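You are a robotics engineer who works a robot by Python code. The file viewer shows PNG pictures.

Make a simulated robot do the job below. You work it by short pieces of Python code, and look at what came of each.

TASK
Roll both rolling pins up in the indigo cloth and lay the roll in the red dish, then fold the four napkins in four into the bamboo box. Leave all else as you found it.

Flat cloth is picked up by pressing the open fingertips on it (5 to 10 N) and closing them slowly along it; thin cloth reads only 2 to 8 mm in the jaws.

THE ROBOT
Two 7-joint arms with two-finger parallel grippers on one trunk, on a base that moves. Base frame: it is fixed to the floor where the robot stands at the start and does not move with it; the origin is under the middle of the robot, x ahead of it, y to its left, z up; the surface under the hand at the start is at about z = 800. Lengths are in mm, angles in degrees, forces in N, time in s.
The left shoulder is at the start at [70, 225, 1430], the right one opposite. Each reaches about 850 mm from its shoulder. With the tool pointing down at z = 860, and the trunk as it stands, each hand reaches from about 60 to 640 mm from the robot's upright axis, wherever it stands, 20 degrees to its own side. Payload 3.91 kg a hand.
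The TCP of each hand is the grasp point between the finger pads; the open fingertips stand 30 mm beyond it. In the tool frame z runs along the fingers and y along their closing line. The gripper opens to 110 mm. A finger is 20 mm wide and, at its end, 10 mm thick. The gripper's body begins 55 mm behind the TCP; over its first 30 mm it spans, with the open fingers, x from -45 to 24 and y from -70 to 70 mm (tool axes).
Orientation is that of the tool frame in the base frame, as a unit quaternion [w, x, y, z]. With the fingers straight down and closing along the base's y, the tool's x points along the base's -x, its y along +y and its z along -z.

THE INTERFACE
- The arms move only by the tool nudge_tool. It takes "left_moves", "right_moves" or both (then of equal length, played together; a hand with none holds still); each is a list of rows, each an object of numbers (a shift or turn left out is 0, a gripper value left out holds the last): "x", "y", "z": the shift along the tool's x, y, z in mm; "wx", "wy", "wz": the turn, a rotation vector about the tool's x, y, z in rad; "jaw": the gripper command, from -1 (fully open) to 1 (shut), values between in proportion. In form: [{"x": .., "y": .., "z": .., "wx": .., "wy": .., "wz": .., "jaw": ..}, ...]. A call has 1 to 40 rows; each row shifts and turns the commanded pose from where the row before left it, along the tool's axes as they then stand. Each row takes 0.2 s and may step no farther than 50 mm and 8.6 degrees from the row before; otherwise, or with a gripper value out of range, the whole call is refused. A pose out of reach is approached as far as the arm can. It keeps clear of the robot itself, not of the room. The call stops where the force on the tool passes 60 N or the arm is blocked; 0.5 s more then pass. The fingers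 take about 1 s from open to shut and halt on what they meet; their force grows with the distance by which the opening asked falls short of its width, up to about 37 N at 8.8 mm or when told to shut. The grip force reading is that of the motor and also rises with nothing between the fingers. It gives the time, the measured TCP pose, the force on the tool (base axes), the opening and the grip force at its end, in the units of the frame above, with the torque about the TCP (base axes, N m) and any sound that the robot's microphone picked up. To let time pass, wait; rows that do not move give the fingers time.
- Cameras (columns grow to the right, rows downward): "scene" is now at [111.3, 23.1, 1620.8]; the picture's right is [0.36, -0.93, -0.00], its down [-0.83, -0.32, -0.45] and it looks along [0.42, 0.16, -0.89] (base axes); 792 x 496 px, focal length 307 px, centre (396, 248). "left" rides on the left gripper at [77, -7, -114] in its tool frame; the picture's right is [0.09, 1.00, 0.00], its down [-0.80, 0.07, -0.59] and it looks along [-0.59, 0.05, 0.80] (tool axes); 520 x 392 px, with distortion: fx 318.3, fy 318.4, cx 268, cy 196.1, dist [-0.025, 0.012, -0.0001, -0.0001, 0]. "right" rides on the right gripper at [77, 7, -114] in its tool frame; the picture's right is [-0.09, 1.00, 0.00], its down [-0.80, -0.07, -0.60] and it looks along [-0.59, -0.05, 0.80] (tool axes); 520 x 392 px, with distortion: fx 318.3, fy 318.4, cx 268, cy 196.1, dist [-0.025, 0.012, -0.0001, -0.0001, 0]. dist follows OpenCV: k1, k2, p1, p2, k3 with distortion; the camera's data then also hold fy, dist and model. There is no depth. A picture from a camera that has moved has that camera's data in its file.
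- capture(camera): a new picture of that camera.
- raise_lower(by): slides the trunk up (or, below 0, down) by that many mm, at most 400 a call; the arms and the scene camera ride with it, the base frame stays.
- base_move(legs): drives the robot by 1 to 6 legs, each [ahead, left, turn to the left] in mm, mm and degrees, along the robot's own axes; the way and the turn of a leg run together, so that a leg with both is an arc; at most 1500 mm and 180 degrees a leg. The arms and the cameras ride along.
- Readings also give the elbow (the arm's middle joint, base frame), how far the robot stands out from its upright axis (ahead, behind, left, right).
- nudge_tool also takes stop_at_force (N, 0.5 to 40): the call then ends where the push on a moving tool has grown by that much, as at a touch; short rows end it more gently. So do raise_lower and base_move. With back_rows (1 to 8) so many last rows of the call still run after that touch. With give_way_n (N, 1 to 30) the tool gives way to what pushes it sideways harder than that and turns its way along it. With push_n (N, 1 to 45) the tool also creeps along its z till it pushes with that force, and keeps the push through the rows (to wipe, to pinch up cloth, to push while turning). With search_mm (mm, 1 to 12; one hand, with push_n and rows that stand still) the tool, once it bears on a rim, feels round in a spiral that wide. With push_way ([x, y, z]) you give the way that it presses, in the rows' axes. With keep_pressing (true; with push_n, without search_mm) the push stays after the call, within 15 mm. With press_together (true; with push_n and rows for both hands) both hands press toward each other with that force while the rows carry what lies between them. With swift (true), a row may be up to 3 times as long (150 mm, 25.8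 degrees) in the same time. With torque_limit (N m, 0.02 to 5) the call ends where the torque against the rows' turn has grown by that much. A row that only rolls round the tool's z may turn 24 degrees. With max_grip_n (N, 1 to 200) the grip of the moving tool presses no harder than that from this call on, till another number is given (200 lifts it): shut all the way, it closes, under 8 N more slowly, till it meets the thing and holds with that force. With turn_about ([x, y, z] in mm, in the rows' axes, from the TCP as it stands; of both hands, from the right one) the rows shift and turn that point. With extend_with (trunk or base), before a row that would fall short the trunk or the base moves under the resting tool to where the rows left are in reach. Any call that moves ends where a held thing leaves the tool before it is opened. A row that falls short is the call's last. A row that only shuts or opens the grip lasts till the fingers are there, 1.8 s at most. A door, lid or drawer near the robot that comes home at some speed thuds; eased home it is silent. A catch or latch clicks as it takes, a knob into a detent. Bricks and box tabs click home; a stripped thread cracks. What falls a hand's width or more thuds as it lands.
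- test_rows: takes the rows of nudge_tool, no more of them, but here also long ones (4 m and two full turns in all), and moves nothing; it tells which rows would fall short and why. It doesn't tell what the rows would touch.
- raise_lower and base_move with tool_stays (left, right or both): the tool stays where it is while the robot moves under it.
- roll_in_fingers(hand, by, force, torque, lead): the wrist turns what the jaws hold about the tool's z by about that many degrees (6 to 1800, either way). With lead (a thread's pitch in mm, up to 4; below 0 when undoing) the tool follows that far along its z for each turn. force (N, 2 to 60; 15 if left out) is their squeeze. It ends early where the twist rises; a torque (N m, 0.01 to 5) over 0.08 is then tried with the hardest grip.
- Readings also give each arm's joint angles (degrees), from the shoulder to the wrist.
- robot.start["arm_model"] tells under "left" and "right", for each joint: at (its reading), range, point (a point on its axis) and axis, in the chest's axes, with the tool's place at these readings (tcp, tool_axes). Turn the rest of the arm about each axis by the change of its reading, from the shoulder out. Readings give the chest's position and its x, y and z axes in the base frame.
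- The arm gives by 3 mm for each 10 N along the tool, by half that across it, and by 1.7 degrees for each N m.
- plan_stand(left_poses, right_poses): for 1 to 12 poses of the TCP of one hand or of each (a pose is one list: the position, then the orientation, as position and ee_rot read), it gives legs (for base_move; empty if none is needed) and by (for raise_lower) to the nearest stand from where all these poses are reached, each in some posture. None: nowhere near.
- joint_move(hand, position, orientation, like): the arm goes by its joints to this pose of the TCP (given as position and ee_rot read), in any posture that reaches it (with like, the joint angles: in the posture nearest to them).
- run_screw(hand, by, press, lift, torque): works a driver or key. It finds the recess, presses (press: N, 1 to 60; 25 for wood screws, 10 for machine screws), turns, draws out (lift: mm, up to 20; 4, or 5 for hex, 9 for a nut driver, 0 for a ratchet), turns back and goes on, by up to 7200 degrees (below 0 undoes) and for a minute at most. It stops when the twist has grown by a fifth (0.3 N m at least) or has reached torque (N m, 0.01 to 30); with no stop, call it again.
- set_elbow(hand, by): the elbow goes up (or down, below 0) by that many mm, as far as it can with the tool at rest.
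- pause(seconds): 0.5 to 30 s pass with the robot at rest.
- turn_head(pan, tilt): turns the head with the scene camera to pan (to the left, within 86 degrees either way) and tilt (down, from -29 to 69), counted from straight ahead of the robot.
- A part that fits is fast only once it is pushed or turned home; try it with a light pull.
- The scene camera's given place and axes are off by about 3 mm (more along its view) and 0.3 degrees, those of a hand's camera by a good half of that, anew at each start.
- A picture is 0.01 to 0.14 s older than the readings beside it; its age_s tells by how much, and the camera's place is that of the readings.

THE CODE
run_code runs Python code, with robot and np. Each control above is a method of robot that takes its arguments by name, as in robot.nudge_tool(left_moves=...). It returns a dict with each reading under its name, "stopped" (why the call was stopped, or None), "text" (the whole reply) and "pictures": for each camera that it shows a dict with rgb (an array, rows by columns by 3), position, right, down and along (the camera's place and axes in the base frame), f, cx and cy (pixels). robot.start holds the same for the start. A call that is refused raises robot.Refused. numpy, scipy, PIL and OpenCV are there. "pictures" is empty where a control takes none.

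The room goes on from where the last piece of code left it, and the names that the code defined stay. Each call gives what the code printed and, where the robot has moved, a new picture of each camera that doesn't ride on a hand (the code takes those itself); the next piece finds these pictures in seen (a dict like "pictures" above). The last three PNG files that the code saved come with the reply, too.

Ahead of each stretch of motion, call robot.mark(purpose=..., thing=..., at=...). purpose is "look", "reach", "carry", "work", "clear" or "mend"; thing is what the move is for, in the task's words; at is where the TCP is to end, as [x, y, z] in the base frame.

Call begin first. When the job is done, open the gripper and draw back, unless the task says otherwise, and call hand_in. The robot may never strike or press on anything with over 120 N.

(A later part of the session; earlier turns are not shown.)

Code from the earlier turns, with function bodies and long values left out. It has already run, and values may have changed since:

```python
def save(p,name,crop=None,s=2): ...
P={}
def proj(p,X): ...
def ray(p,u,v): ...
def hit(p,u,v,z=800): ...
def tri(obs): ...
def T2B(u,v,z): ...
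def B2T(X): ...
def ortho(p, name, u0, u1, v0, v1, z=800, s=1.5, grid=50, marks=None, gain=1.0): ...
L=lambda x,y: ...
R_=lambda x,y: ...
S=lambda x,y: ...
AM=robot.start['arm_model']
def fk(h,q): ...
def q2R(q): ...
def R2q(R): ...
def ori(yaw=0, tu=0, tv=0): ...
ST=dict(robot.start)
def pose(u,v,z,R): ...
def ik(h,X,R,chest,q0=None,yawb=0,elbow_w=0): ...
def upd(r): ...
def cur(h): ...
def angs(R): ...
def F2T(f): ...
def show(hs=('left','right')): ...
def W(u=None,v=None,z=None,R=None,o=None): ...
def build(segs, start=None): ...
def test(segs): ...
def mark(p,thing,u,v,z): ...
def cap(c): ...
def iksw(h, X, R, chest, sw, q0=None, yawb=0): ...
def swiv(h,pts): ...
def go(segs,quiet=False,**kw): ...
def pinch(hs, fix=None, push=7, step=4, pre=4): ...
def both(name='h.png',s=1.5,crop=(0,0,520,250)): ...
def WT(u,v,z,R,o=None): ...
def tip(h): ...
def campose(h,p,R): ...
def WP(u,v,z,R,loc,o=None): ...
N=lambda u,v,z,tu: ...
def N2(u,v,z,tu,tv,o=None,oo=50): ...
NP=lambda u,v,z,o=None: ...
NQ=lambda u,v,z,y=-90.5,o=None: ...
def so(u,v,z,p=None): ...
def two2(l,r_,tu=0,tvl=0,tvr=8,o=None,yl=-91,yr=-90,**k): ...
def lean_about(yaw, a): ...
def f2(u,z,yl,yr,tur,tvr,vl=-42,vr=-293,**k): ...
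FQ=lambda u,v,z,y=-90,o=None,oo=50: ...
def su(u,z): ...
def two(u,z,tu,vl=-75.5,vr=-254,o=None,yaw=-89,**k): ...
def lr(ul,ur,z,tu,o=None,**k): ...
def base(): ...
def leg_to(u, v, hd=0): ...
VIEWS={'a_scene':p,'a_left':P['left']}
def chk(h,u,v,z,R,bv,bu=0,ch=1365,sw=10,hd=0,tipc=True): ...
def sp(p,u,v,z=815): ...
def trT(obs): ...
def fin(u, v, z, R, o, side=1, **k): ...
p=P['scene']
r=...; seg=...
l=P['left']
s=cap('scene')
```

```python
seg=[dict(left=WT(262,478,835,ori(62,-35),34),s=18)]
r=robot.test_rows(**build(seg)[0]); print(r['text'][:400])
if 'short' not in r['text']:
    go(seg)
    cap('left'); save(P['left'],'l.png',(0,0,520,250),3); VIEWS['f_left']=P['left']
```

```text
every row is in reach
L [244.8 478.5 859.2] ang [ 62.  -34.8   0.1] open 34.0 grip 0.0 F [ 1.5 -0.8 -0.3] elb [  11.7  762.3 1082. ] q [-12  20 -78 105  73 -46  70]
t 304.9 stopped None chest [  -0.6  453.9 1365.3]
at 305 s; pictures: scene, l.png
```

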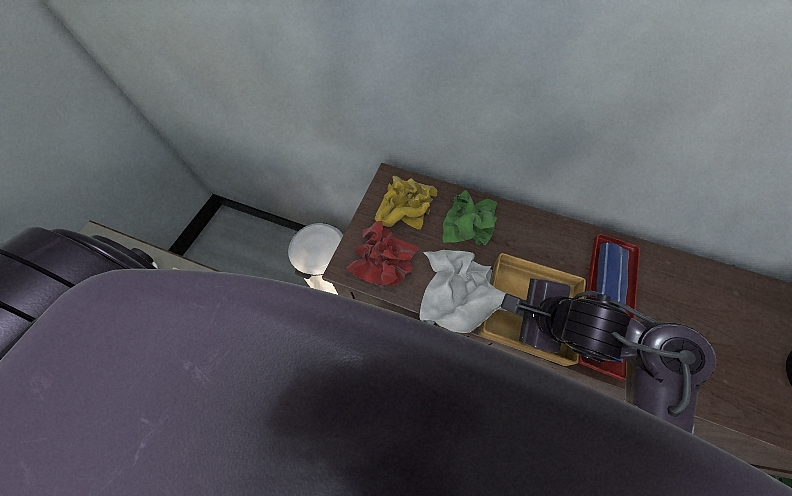

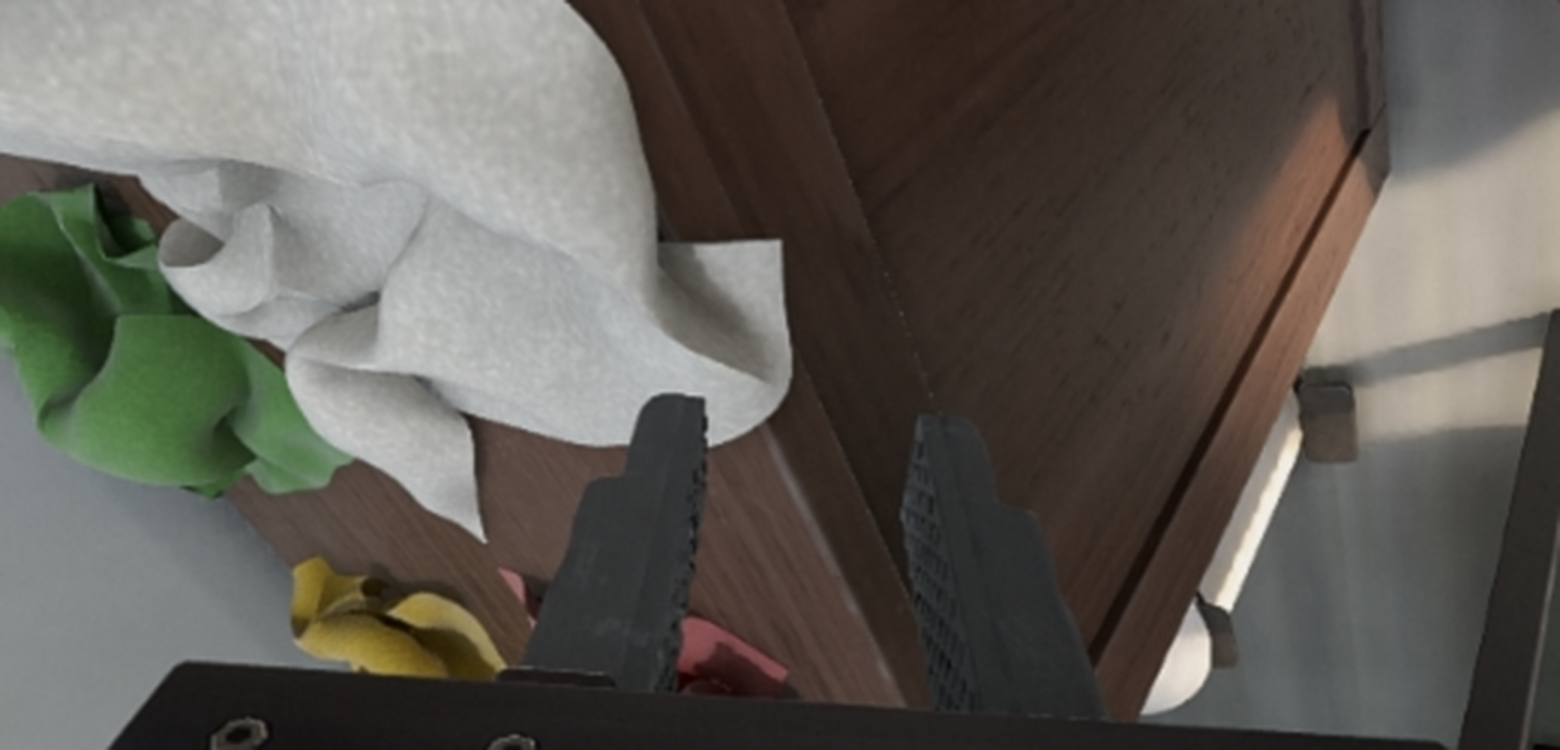

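```python
l=VIEWS['f_left'];e=VIEWS['e_left']
print(B2T(l['position']))
print('bend',trT([(e,793/3,115/3),(l,790/3,372/3)]))
print('near edge at fold',[np.round(B2T(hit(l,660/3,243/3,z))) for z in(810,802,795)])
A=B2T(hit(l,660/3,243/3,802));B_=np.array([302,487,791.])
for z in(815,805,800,795,790,785,780,770):
    C=B2T(hit(l,780/3,240/3,z)); a=A-C;b=B_-C
    print(z,np.round(C),'angle',round(np.degrees(np.arccos(a@b/np.linalg.norm(a)/np.linalg.norm(b)))),'in e',np.round(proj(e,T2B(*C))*3),'in scene',np.round(proj(P['scene'],T2B(*C)),1),'len',np.round([np.linalg.norm(a),np.linalg.norm(b)]))
```

```text
[155.4 406.9 935.4]
bend (array([303.3, 487.4, 789.6]), [array([ 0.1, -0. ]), array([-0.1,  0. ])])
near edge at fold [array([300., 446., 810.]), array([309., 449., 802.]), array([317., 451., 795.])]
815 [267. 449. 815.] angle 44 in e [ 772. -146.] in scene [431.2 336.4] len [45. 57.]
805 [276. 452. 805.] angle 59 in e [ 774. -112.] in scene [430.6 333. ] len [34. 46.]
800 [280. 454. 800.] angle 69 in e [774. -97.] in scene [430.3 331.3] len [29. 41.]
795 [285. 456. 795.] angle 80 in e [775. -84.] in scene [430.  329.7] len [26. 36.]
790 [290. 457. 790.] angle 90 in e [776. -71.] in scene [429.8 328.1] len [24. 32.]
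785 [294. 459. 785.] angle 96 in e [776. -60.] in scene [429.5 326.5] len [25. 30.]
780 [299. 461. 780.] angle 93 in e [777. -49.] in scene [429.2 325. ] len [27. 28.]
770 [308. 464. 770.] angle 74 in e [778. -29.] in scene [428.7 322. ] len [36. 31.]
at 305 s; pictures: none, as the robot has not moved
```

```python
for lean in(-52,-48,-44):
    R=ori(92,lean)
    seg=[dict(left=fin(290,463,818,R,36,-1),n=4),dict(left=fin(313.5,463,803.5,R,36,-1),n=3)]
    r=robot.test_rows(**build(seg)[0]); print(lean,r['text'][:300])
    if 'short' not in r['text']:
        mark('reach','white napkin, left near corner',290,463,822)
        go(seg); break
RL=R
cap('left'); save(P['left'],'l.png',(100,0,440,230),3)
```

```text
-52 every row is in reach
L [278.9 461.9 808.4] ang [ 92.2 -52.5  -0.1] open 37.0 grip 0.2 F [ 1.1 -1.9  0.6] elb [   7.1  722.5 1075. ] q [-13  12 -74  82  66 -21 113]
t 306.8 stopped None chest [  -0.4  453.5 1365.6]
at 307 s; pictures: scene, l.png
```

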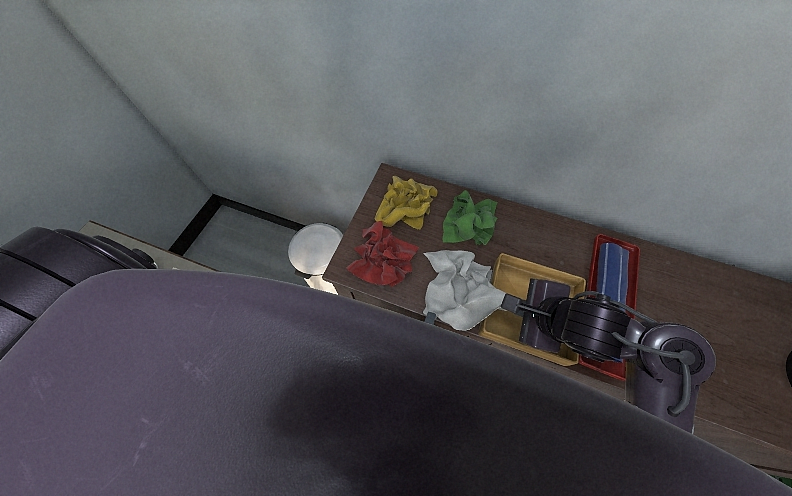

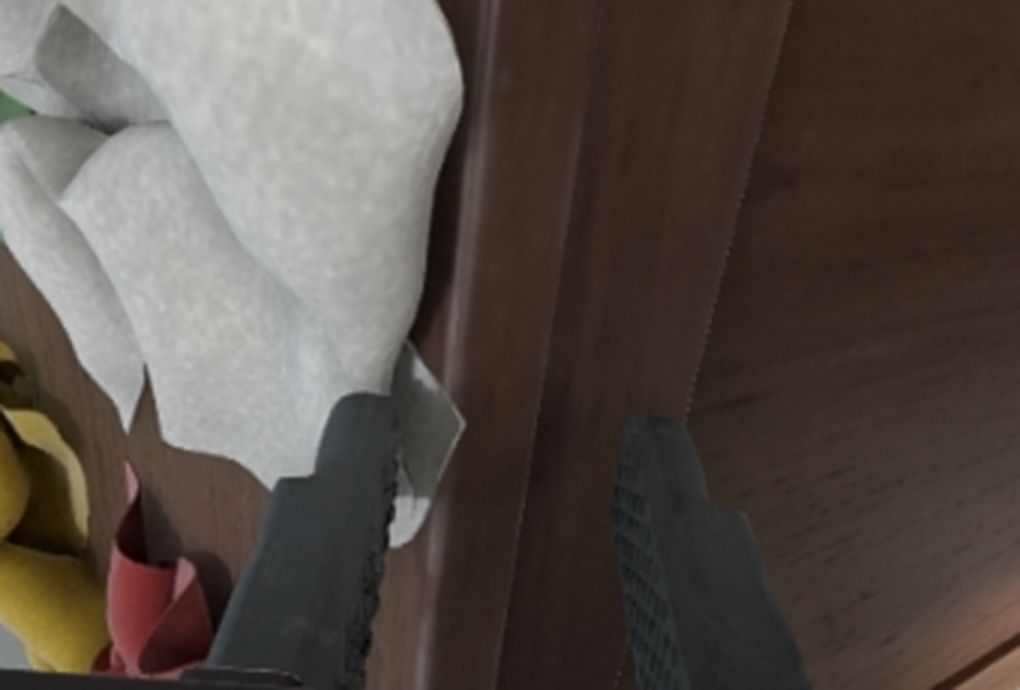

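```python
l=P['left']
def atv(p,px,py,v):
    d=B2T(ray(p,px,py));o=B2T(p['position']);return np.round(o+d*(v-o[1])/d[1],1)
def tool(h,X):
    p,R=cur(h);return np.round(R.inv().apply(T2B(*(np.array(X)-p))),1)
for nm,(x,y) in dict(tip=(465,425),a=(407,340),b=(400,545),c=(432,505)).items():
    print(nm,[(atv(l,100+x/3,y/3,v),tool('left',atv(l,100+x/3,y/3,v))) for v in(450,460,470,480)])
```

```text
tip [(array([295.9, 450. , 804.5]), array([12.1, -6.8, 15.9])), (array([311.3, 460. , 792.1]), array([ 2.1, -6.7, 35.6])), (array([326.7, 470. , 779.8]), array([-7.9, -6.7, 55.4])), (array([342.1, 480. , 767.5]), array([-17.8,  -6.7,  75.1]))]
a [(array([326.1, 450. , 795.2]), array([ 12.6, -17.8,  45.5])), (array([346.1, 460. , 781.4]), array([  2.6, -19.4,  69.8])), (array([366.2, 470. , 767.7]), array([ -7.3, -21.2,  94.1])), (array([386.2, 480. , 754. ]), array([-17.2, -22.9, 118.3]))]
b [(array([273.6, 450. , 830.2]), array([ 12.4, -13.6, -17.5])), (array([285.6, 460. , 821.8]), array([  2.4, -14.6,  -2.8])), (array([297.6, 470. , 813.4]), array([ -7.6, -15.7,  11.8])), (array([309.6, 480. , 805. ]), array([-17.5, -16.7,  26.5]))]
c [(array([279.4, 450. , 821.6]), array([ 12.2, -10.3,  -7.6])), (array([292.3, 460. , 811.9]), array([  2.3, -10.9,   8.5])), (array([305.2, 470. , 802.2]), array([ -7.7, -11.4,  24.7])), (array([318.1, 480. , 792.5]), array([-17.7, -12. ,  40.8]))]
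at 307 s; pictures: none, as the robot has not moved
```

```python
R=RL
seg=[dict(left=fin(313.5,v,z,R,o,-1),n=1) for v,z,o in((459,803.5,29),(456,803.5,21),(456,803.5,13),(456,803.8,6),(456,804.2,0))]+[dict(left=W(o=0),n=2)]
go(seg)
cap('left'); save(P['left'],'l.png',(100,0,440,230),3)
```

```text
L [287.8 455.4 822.8] ang [ 92.3 -51.7   0. ] open 1.7 grip 37.0 F [ 0.2 -2.1  1.4] elb [   8.9  721.2 1074. ] q [-12  12 -74  85  66 -23 110]
t 308.2 stopped None chest [  -1.3  453.2 1365.5]
at 308 s; pictures: scene, l.png
```

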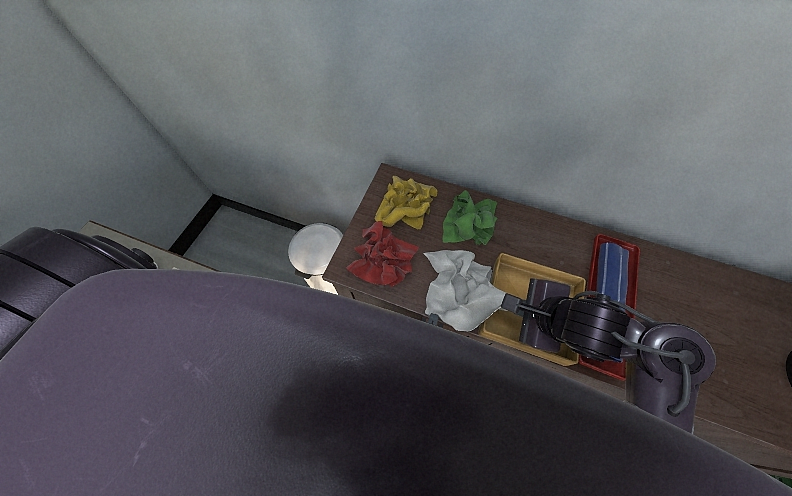

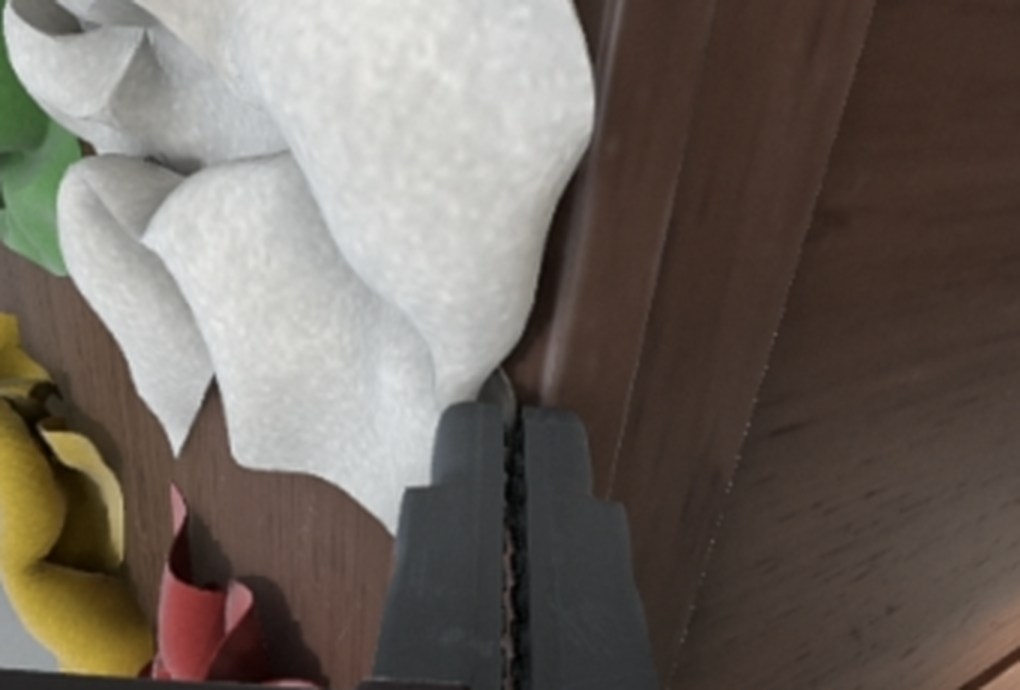

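```python
m=AM['right']; print(m['at']); print(np.round(m['point'])); print(np.round(m['axis'],2)); print(m['tcp'])
pts=np.array(m['point']);print(np.round(np.linalg.norm(np.diff(np.vstack([pts,m['tcp']]),axis=0),axis=1)))
```

```text
[-4.43, 2.98, -28.36, 115.68, 1.37, -110.34, 27.22]
[[  68. -156.    0.]
 [  68. -226.    0.]
 [  61. -230.  -89.]
 [  62. -232. -300.]
 [ 303. -100. -220.]
 [ 365.  -68. -193.]
 [ 365.  -68. -248.]]
[[ 0.  -1.  -0. ]
 [-1.   0.   0.1]
 [-0.1 -0.1 -1. ]
 [ 0.5 -0.9  0. ]
 [ 0.3  0.2 -0.9]
 [ 0.5 -0.9  0. ]
 [ 0.   0.  -1. ]]
[365.8, -67.9, -383.2]
[ 70.  90. 211. 286.  75.  55. 135.]
at 308 s; pictures: none, as the robot has not moved
```

```python
mark('work','white napkin, spread it',340,450,985)
seg=[dict(left=WT(318,470,845,ori(88,-46,3)),n=2),
     dict(left=WT(350,530,915,ori(80,-36,8)),right=WT(362,318,950,ori(-80,-26,-8)),s=28),
     dict(left=WT(370,578,960,ori(75,-32,10)),right=WT(370,318,960,ori(-75,-32,-5)),s=22)]
r=robot.test_rows(**build(seg)[0]); print(r['text'][:300])
if 'short' not in r['text']:
    go(seg); print(tip('left'),tip('right'))
    both('h.png',1.5,(0,0,520,260))
    p=cap('scene'); save(p,'s.png',(320,200,600,380),5)
```

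```text
every row is in reach
L [356.2 581.8 985.5] ang [ 75.  -32.4  11.5] open 1.0 grip 35.1 F [ 1.8 -6.4  0.3] elb [ -32.8  830.5 1126. ] q [-27  32 -20 134 -11 -64 125]
R [354.5 317.6 987.6] ang [-74.8 -31.9  -6. ] open 1.7 grip 19.5 F [ 0.   4.5 -1. ] elb [  36.2   16.3 1156. ] q [-13  47 -33 135 -17 -68 148]
t 310.8 stopped None chest [  -0.5  454.  1365.7]
[372.1 576.7 960.5] [370.3 320.2 962.2]
at 311 s; pictures: scene, h.png, s.png
```

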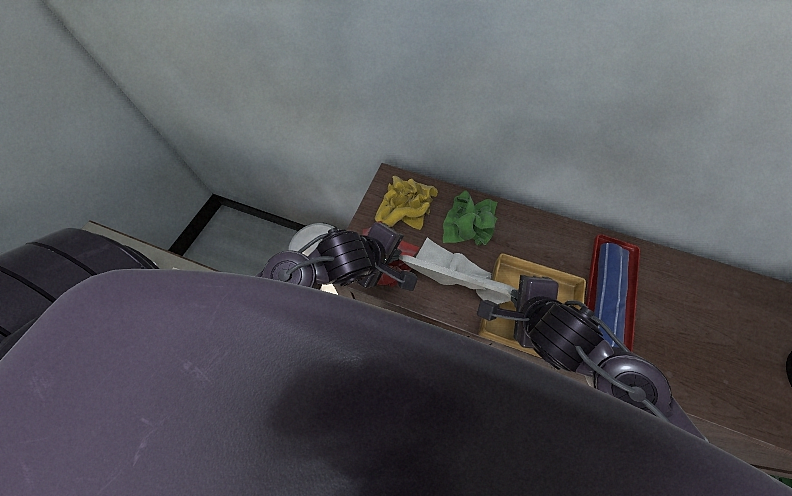

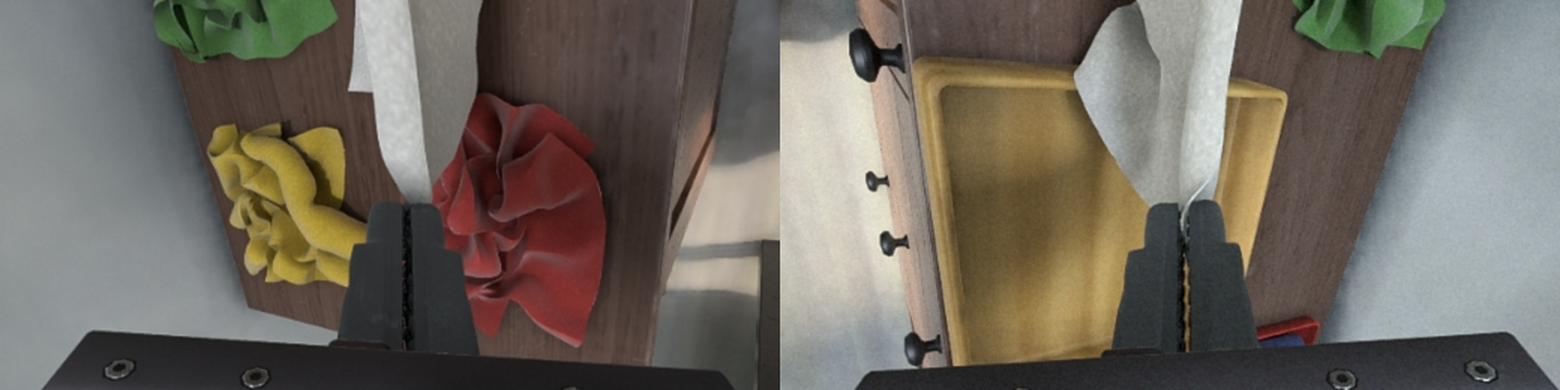

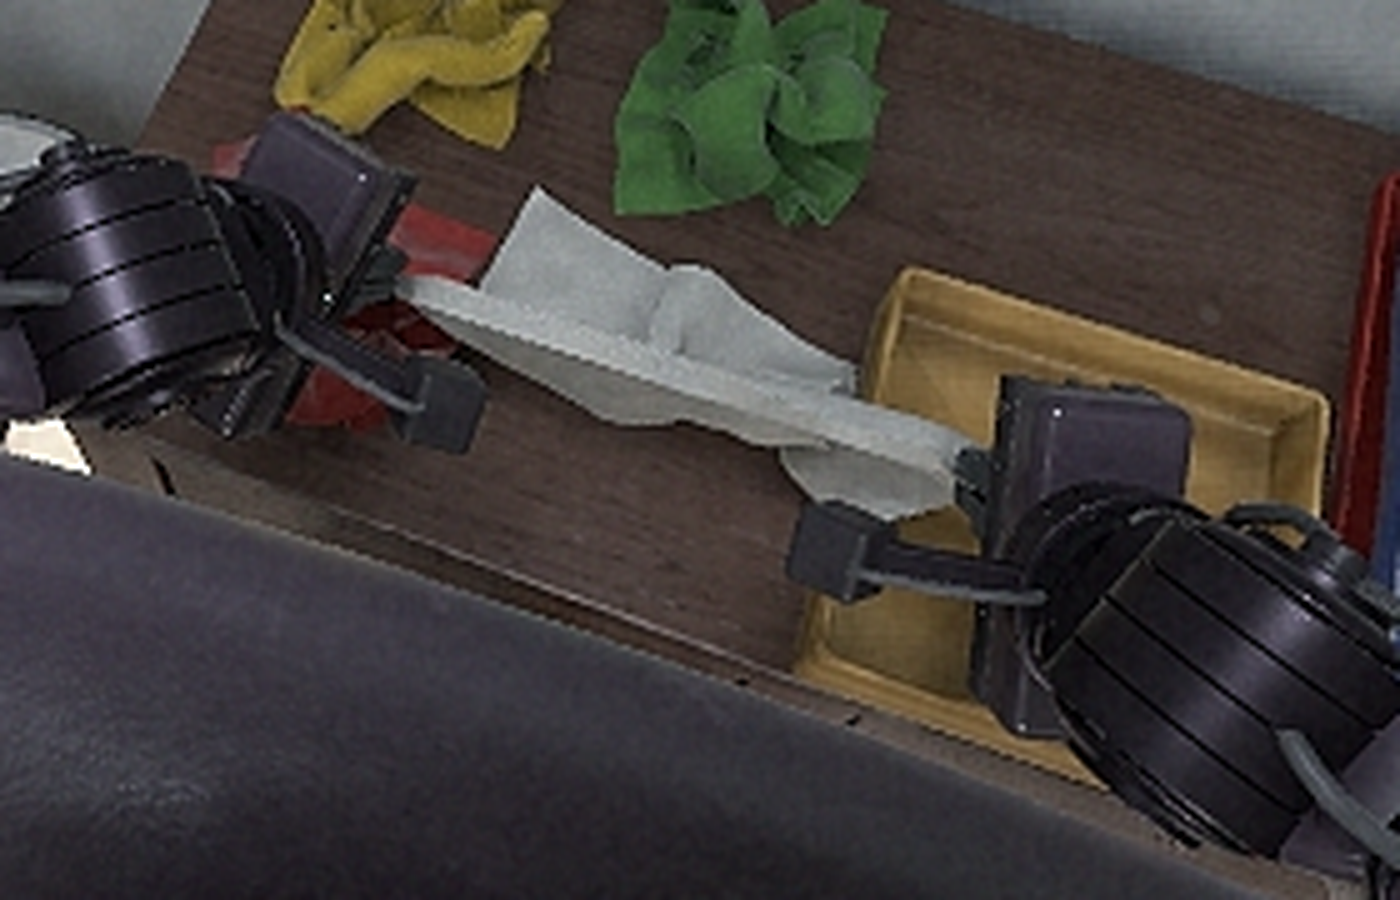

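```python
mark('carry','white napkin',255,-140,965)
seg=[dict(left=WT(330,567,945,ori(80,-28,6)),right=WT(330,318,945,ori(-80,-28,-4)),s=15)]
r=robot.test_rows(**build(seg)[0]); print(r['text'][:300])
if 'short' not in r['text']:
    go(seg); print(tip('left'),tip('right'))
    r=upd(robot.base_move(legs=[[-72,0,0]])); print(r['stopped']); show(); print(base(),ST['stands out'])
    both('h.png',1.5,(0,0,520,260))
    p=cap('scene'); save(p,'s.png',(320,180,600,360),5)
```

```text
every row is in reach
L [316.5 572.  971.1] ang [ 79.8 -28.    6.3] open 1.0 grip 34.9 F [ 2.7 -3.2  0.5] elb [  17.3  882.  1149. ] q [-17  45 -44 136  14 -71 127]
R [316.4 314.3 970.6] ang [-80.2 -27.8  -4. ] open 1.7 grip 19.7 F [ 0.8  1.1 -0.6] elb [  27.9    3.5 1171. ] q [-16  51 -39 137  -6 -70 148]
t 312.2 stopped None chest [   0.1  454.1 1365. ]
[330.5 569.1 944.7] [330.4 316.2 944.1]
None
L [243.4 572.  971.4] ang [ 79.7 -28.1   6.3] open 1.0 grip 35.1 F [ 2.  -2.   0.8] elb [ -54.7  881.8 1149. ] q [-17  45 -44 136  14 -71 126]
R [243.3 314.8 971.1] ang [-80.1 -27.9  -4. ] open 1.7 grip 19.2 F [ 0.2  0.8 -0.5] elb [ -43.9    4.2 1170. ] q [-16  51 -38 137  -7 -70 148]
t 314.0 stopped None chest [ -74.1  454.5 1365. ]
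(np.float64(-76.049792442862), np.float64(452.29423948288087), np.float64(-0.10000000000000142)) [340.0, 260.0, 500.0, 530.0]
at 314 s; pictures: scene, h.png, s.png
```

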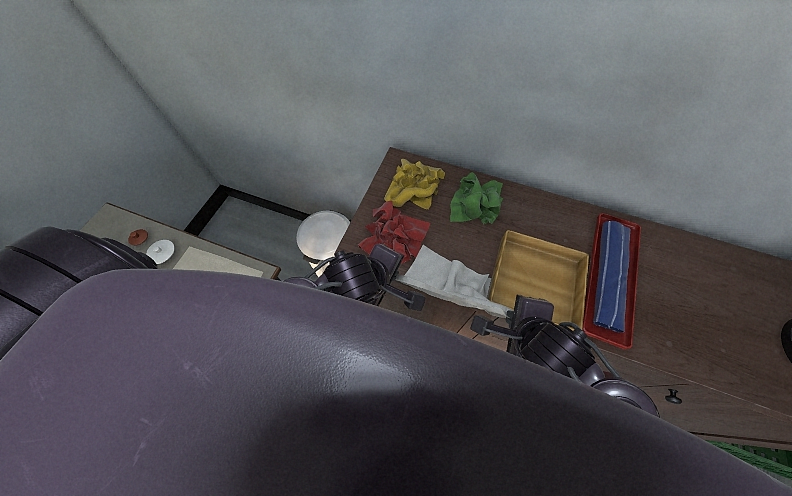

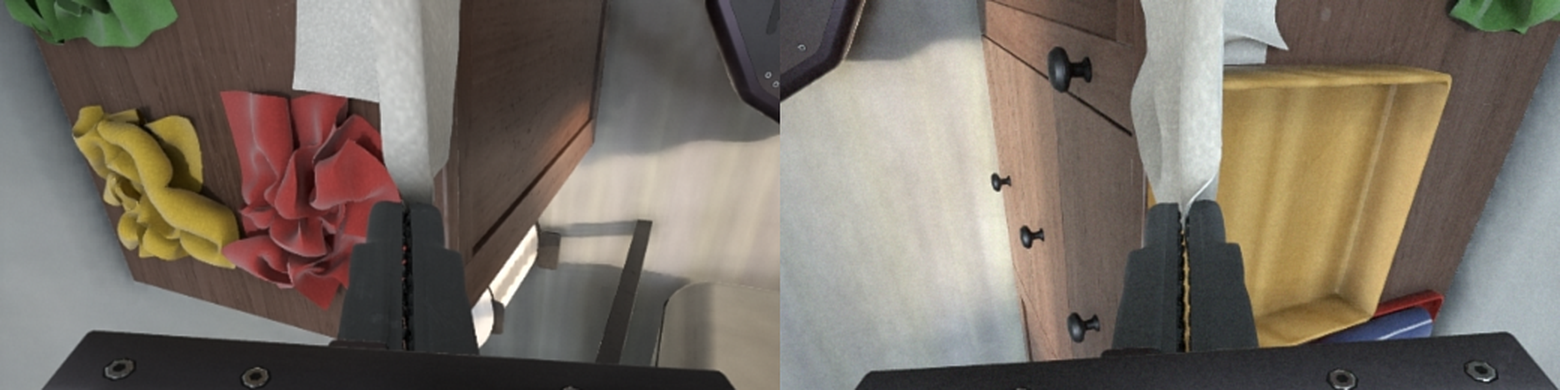

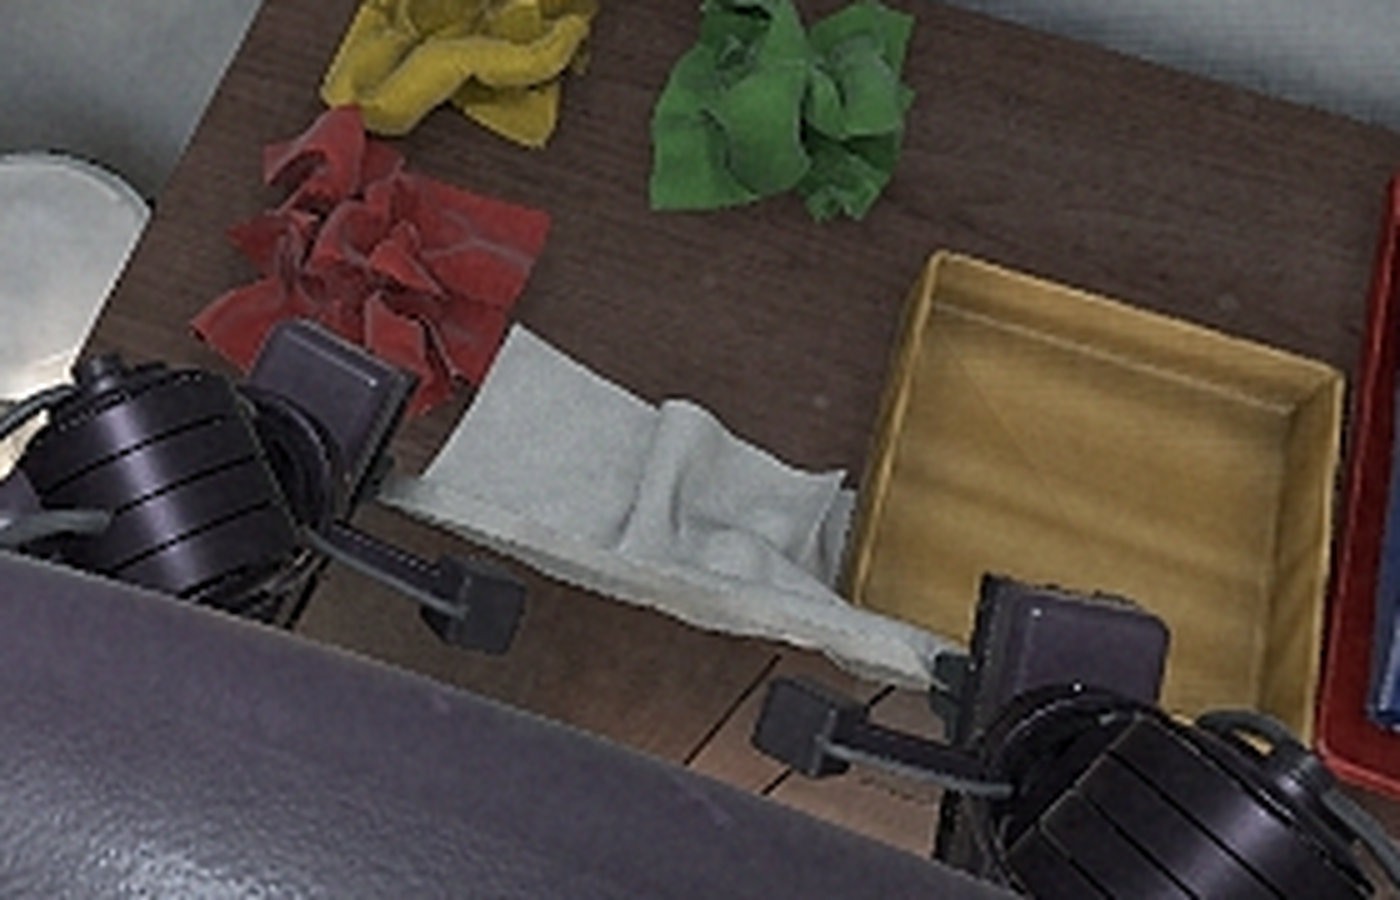

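```python
r=upd(robot.raise_lower(by=75)); print(r['stopped']); 
seg=[dict(left=WT(262,566,1062,ori(80,-38,6)),right=WT(262,318,1062,ori(-80,-38,-4)),s=15)]
r=robot.test_rows(**build(seg)[0]); print(r['text'][:300])
if 'short' not in r['text']:
    go(seg); print(tip('left'),tip('right'))
both('h.png',1.5,(0,0,520,260))
p=cap('scene'); save(p,'s.png',(320,180,600,360),5)
```

```text
None
every row is in reach
L [ 244.5  568.9 1085.9] ang [ 79.8 -38.2   7.2] open 1.0 grip 34.9 F [ 1.2 -1.3  1.6] elb [ 161.6  890.6 1303. ] q [  54   48 -129  139   76  -73  121]
R [ 243.9  316.3 1085.8] ang [-79.9 -37.9  -4.6] open 1.7 grip 20.3 F [-1.3 -0.4 -1.4] elb [ 118.    -3.3 1294. ] q [  43   54 -118  141   75  -70  113]
t 318.6 stopped None chest [ -70.4  454.2 1438.9]
[ 263.   565.9 1062.4] [ 262.3  318.2 1062.2]
at 320 s; pictures: scene, h.png, s.png
```

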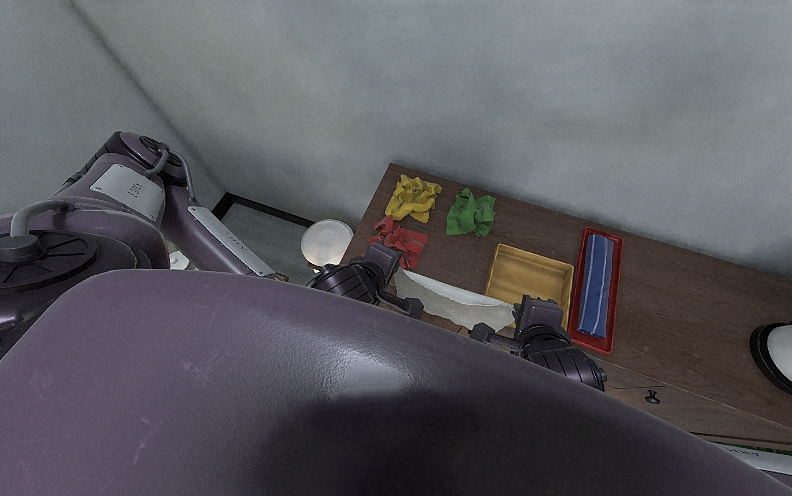

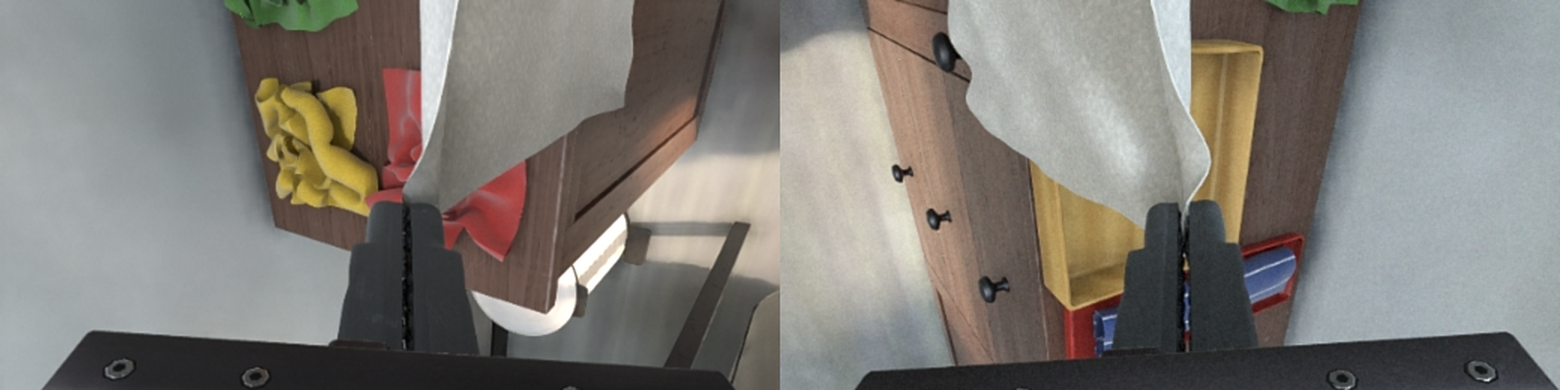

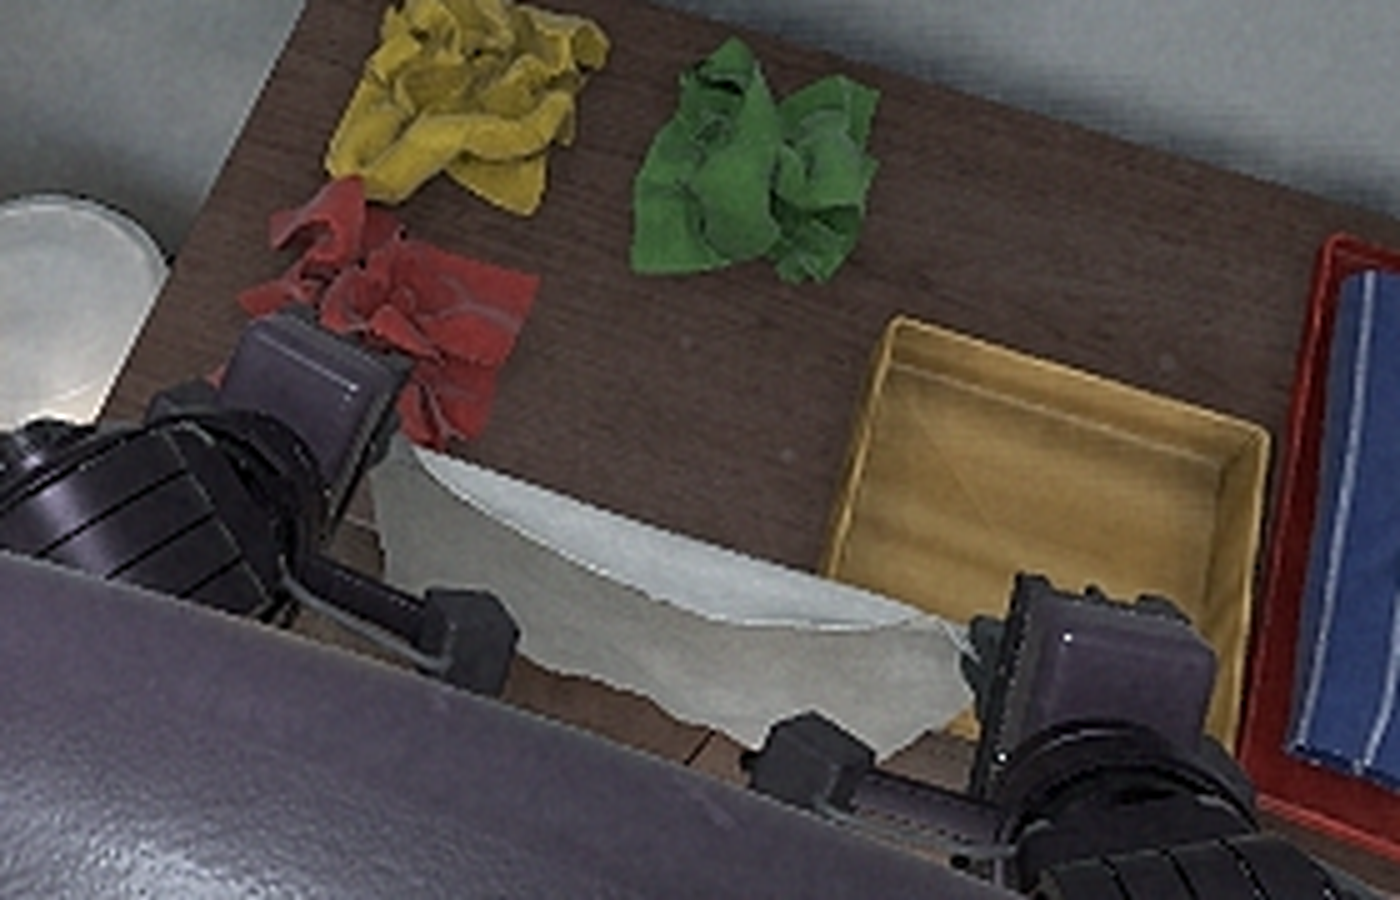

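```python
s=P['scene'];l=P['left'];rr=P['right']
print('bottom right',trT([(rr,968/1.5-520,103/1.5),(s,320+880/5,180+760/5)]))
print('bottom left',[np.round(B2T(hit(l,628/1.5,107/1.5,z))) for z in(800,790,780,770)])
r=upd(robot.base_move(legs=[leg_to(-72,-138,0)])); print(r['stopped']); show(); print(base(),ST['stands out'],tip('left'),tip('right'))
both('h.png',1.5,(0,0,520,260))
p=cap('scene'); ortho(p,'o.png',200,760,-550,200,800,1.5,50,gain=1.3)
```

```text
bottom right (array([   7.5,  503.3, 1737.5]), [array([nan, nan]), array([nan, nan])])
bottom left [array([265., 570., 800.]), array([268., 572., 790.]), array([270., 574., 780.]), array([273., 575., 770.])]
None
L [ 248.7  -22.2 1086.1] ang [ 80.3 -38.2   6.9] open 1.0 grip 35.0 F [ 2.6 -1.5  0.1] elb [ 174.4  300.5 1319. ] q [  59   48 -133  140   70  -74  130]
R [ 249.  -274.7 1085.5] ang [-79.7 -38.3  -5.1] open 1.7 grip 19.8 F [-0.7 -0.2 -1.3] elb [ 148.1 -593.2 1313. ] q [  53   53 -128  141   73  -71  120]
t 326.5 stopped None chest [ -65.8 -138.2 1439.1]
(np.float64(-71.54536204275024), np.float64(-137.0551391600176), np.float64(-1.7763568394002505e-15)) [350.0, 260.0, 520.0, 530.0] [ 267.2  -25.1 1062.6] [ 267.5 -272.6 1062. ]
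at 327 s; pictures: scene, h.png, o.png
```

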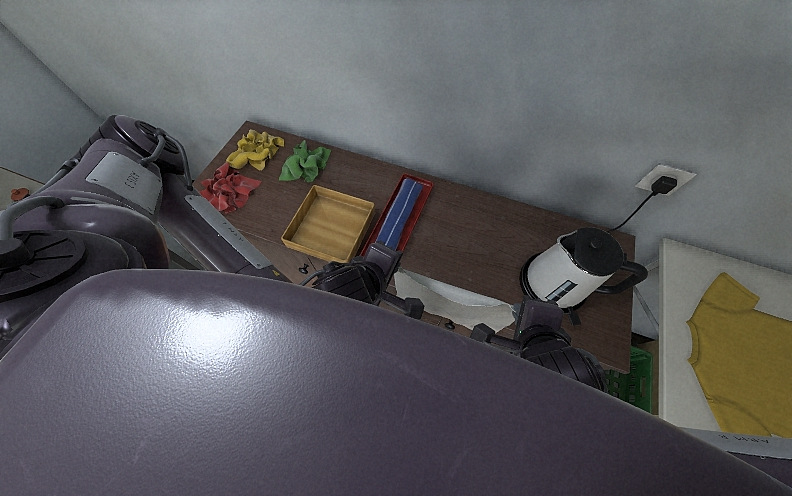

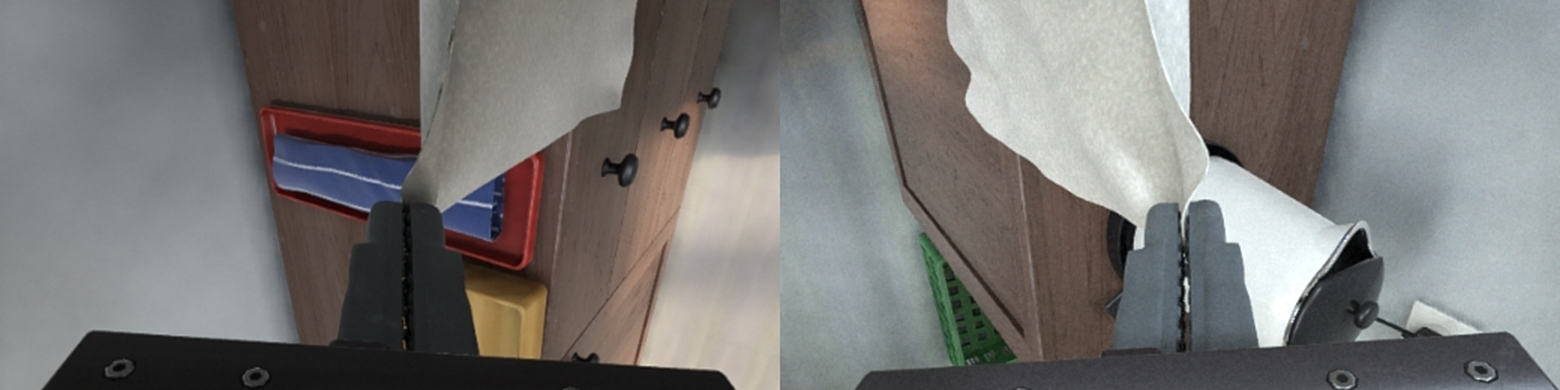

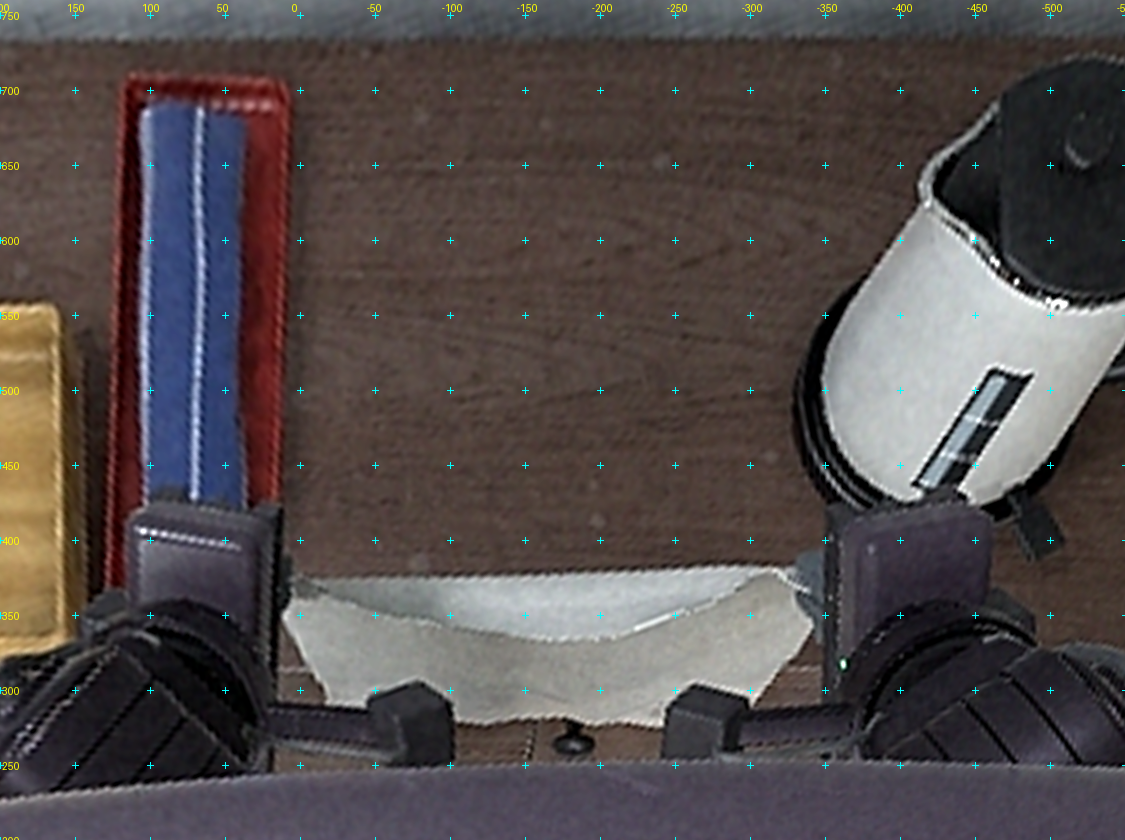

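```python
def lr2(u,z,tu,vl,vr,tvl=4,tvr=8,yl=86,yr=-90,o=None,ul=0,**k): return dict(left=WT(u+ul,vl,z,ori(yl,tu,tvl),o),right=WT(u,vr,z,ori(yr,tu,tvr),o),**k)
mark('work','white napkin, first fold',520,-140,930)
seg=[lr2(300,990,-36,-18,-267,5,0,82,-84,s=30),lr2(360,935,-36,-13,-262,4,5,84,-88,s=30),lr2(440,915,-38,-12,-261,s=28),lr2(500,908,-40,-12,-261,s=22),lr2(535,905,-40,-12,-261,s=14)]
r=robot.test_rows(**build(seg)[0]); print(r['text'][:500])
if 'short' not in r['text']:
    go(seg); print(tip('left'),tip('right'))
    both('h.png',1.5,(0,0,520,260))
    p=cap('scene'); ortho(p,'o.png',280,680,-400,100,801,2.2,50,gain=1.3)
```

```text
every row is in reach
L [515.8 -10.4 928.1] ang [ 85.9 -40.    4.9] open 1.0 grip 34.2 F [ 2.  -1.2  0.9] elb [ 116.5  207.8 1190. ] q [ 23  27 -52  78  -4 -43 147]
R [ 515.6 -257.7  927.8] ang [-90.2 -40.1   9.8] open 1.7 grip 19.6 F [-0.9  0.2 -1.5] elb [ 142.1 -464.4 1194. ] q [ 28  23 -63  75   7 -55 147]
t 331.0 stopped None chest [ -63.6 -138.3 1439.2]
[535.1 -12.4 905.2] [ 534.8 -261.6  905. ]
at 332 s; pictures: scene, h.png, o.png
```

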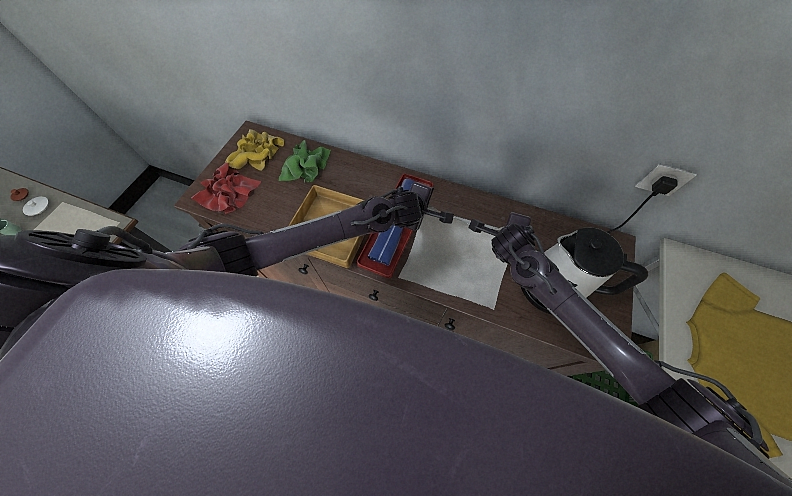

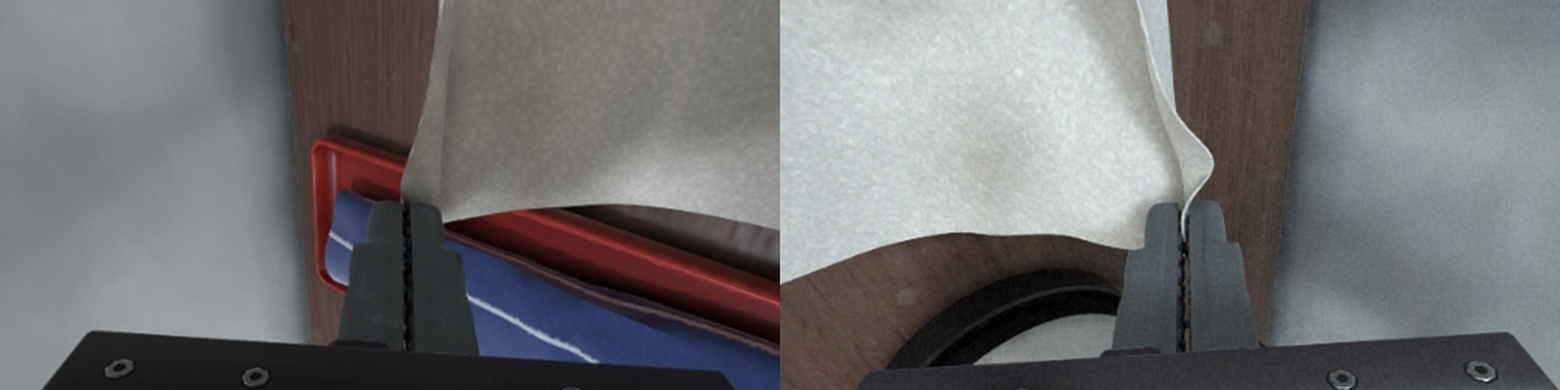

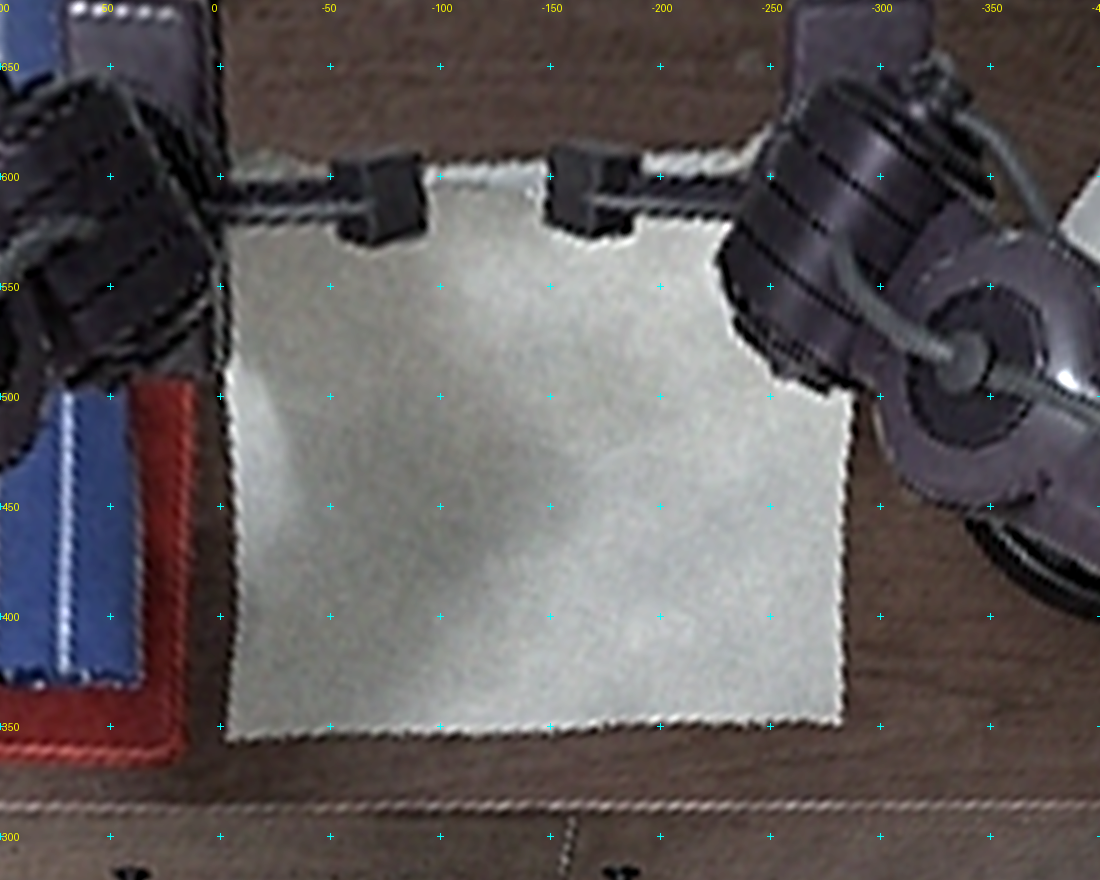

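```python
def seg2(L,Rr,**k):
    return dict(left=WT(L[0],L[1],L[2],ori(*L[3:6]),L[6] if len(L)>6 else None),right=WT(Rr[0],Rr[1],Rr[2],ori(*Rr[3:6]),Rr[6] if len(Rr)>6 else None),**k)
seg=[seg2((505,-12,920,86,-40,4),(510,-261,916,-90,-40,8),s=20),
     seg2((470,-12,926,82,-40,8),(478,-262,920,-90,-40,8),s=20),
     seg2((430,-12,917,74,-39,15),(442,-263,912,-86,-39,5),s=22),
     seg2((396,-13,895,64,-38,22),(410,-264,894,-74,-38,-5),s=22),
     seg2((370,-13,866,55,-36,28),(385,-265,865,-60,-36,-18),s=20),
     seg2((356,-14,840,50,-35,31),(371,-266,840,-50,-35,-28),s=15)]
r=robot.test_rows(**build(seg)[0]); print(r['text'][:500])
if 'short' not in r['text']:
    go(seg); print(tip('left'),tip('right'))
    both('h.png',1.5,(0,0,520,260))
    p=cap('scene'); ortho(p,'o.png',280,600,-400,100,801,2.2,50,gain=1.3)
```

```text
every row is in reach
L [340.4   0.5 860.4] ang [ 50.  -38.7  35.2] open 1.0 grip 35.3 F [ 1.2 -1.3  1.5] elb [  38.8  289.5 1221. ] q [  8  46 -63  88   0  -8 129]
R [ 355.  -280.2  861.5] ang [-49.9 -37.6 -31.7] open 1.7 grip 19.3 F [ 0.7 -0.  -0.8] elb [  71.6 -571.4 1234. ] q [ 17  48 -75  88   4 -12 135]
t 334.7 stopped None chest [ -65.5 -138.4 1439.2]
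[356.8 -13.9 839.9] [ 371.4 -267.1  840.2]
at 335 s; pictures: scene, h.png, o.png
```

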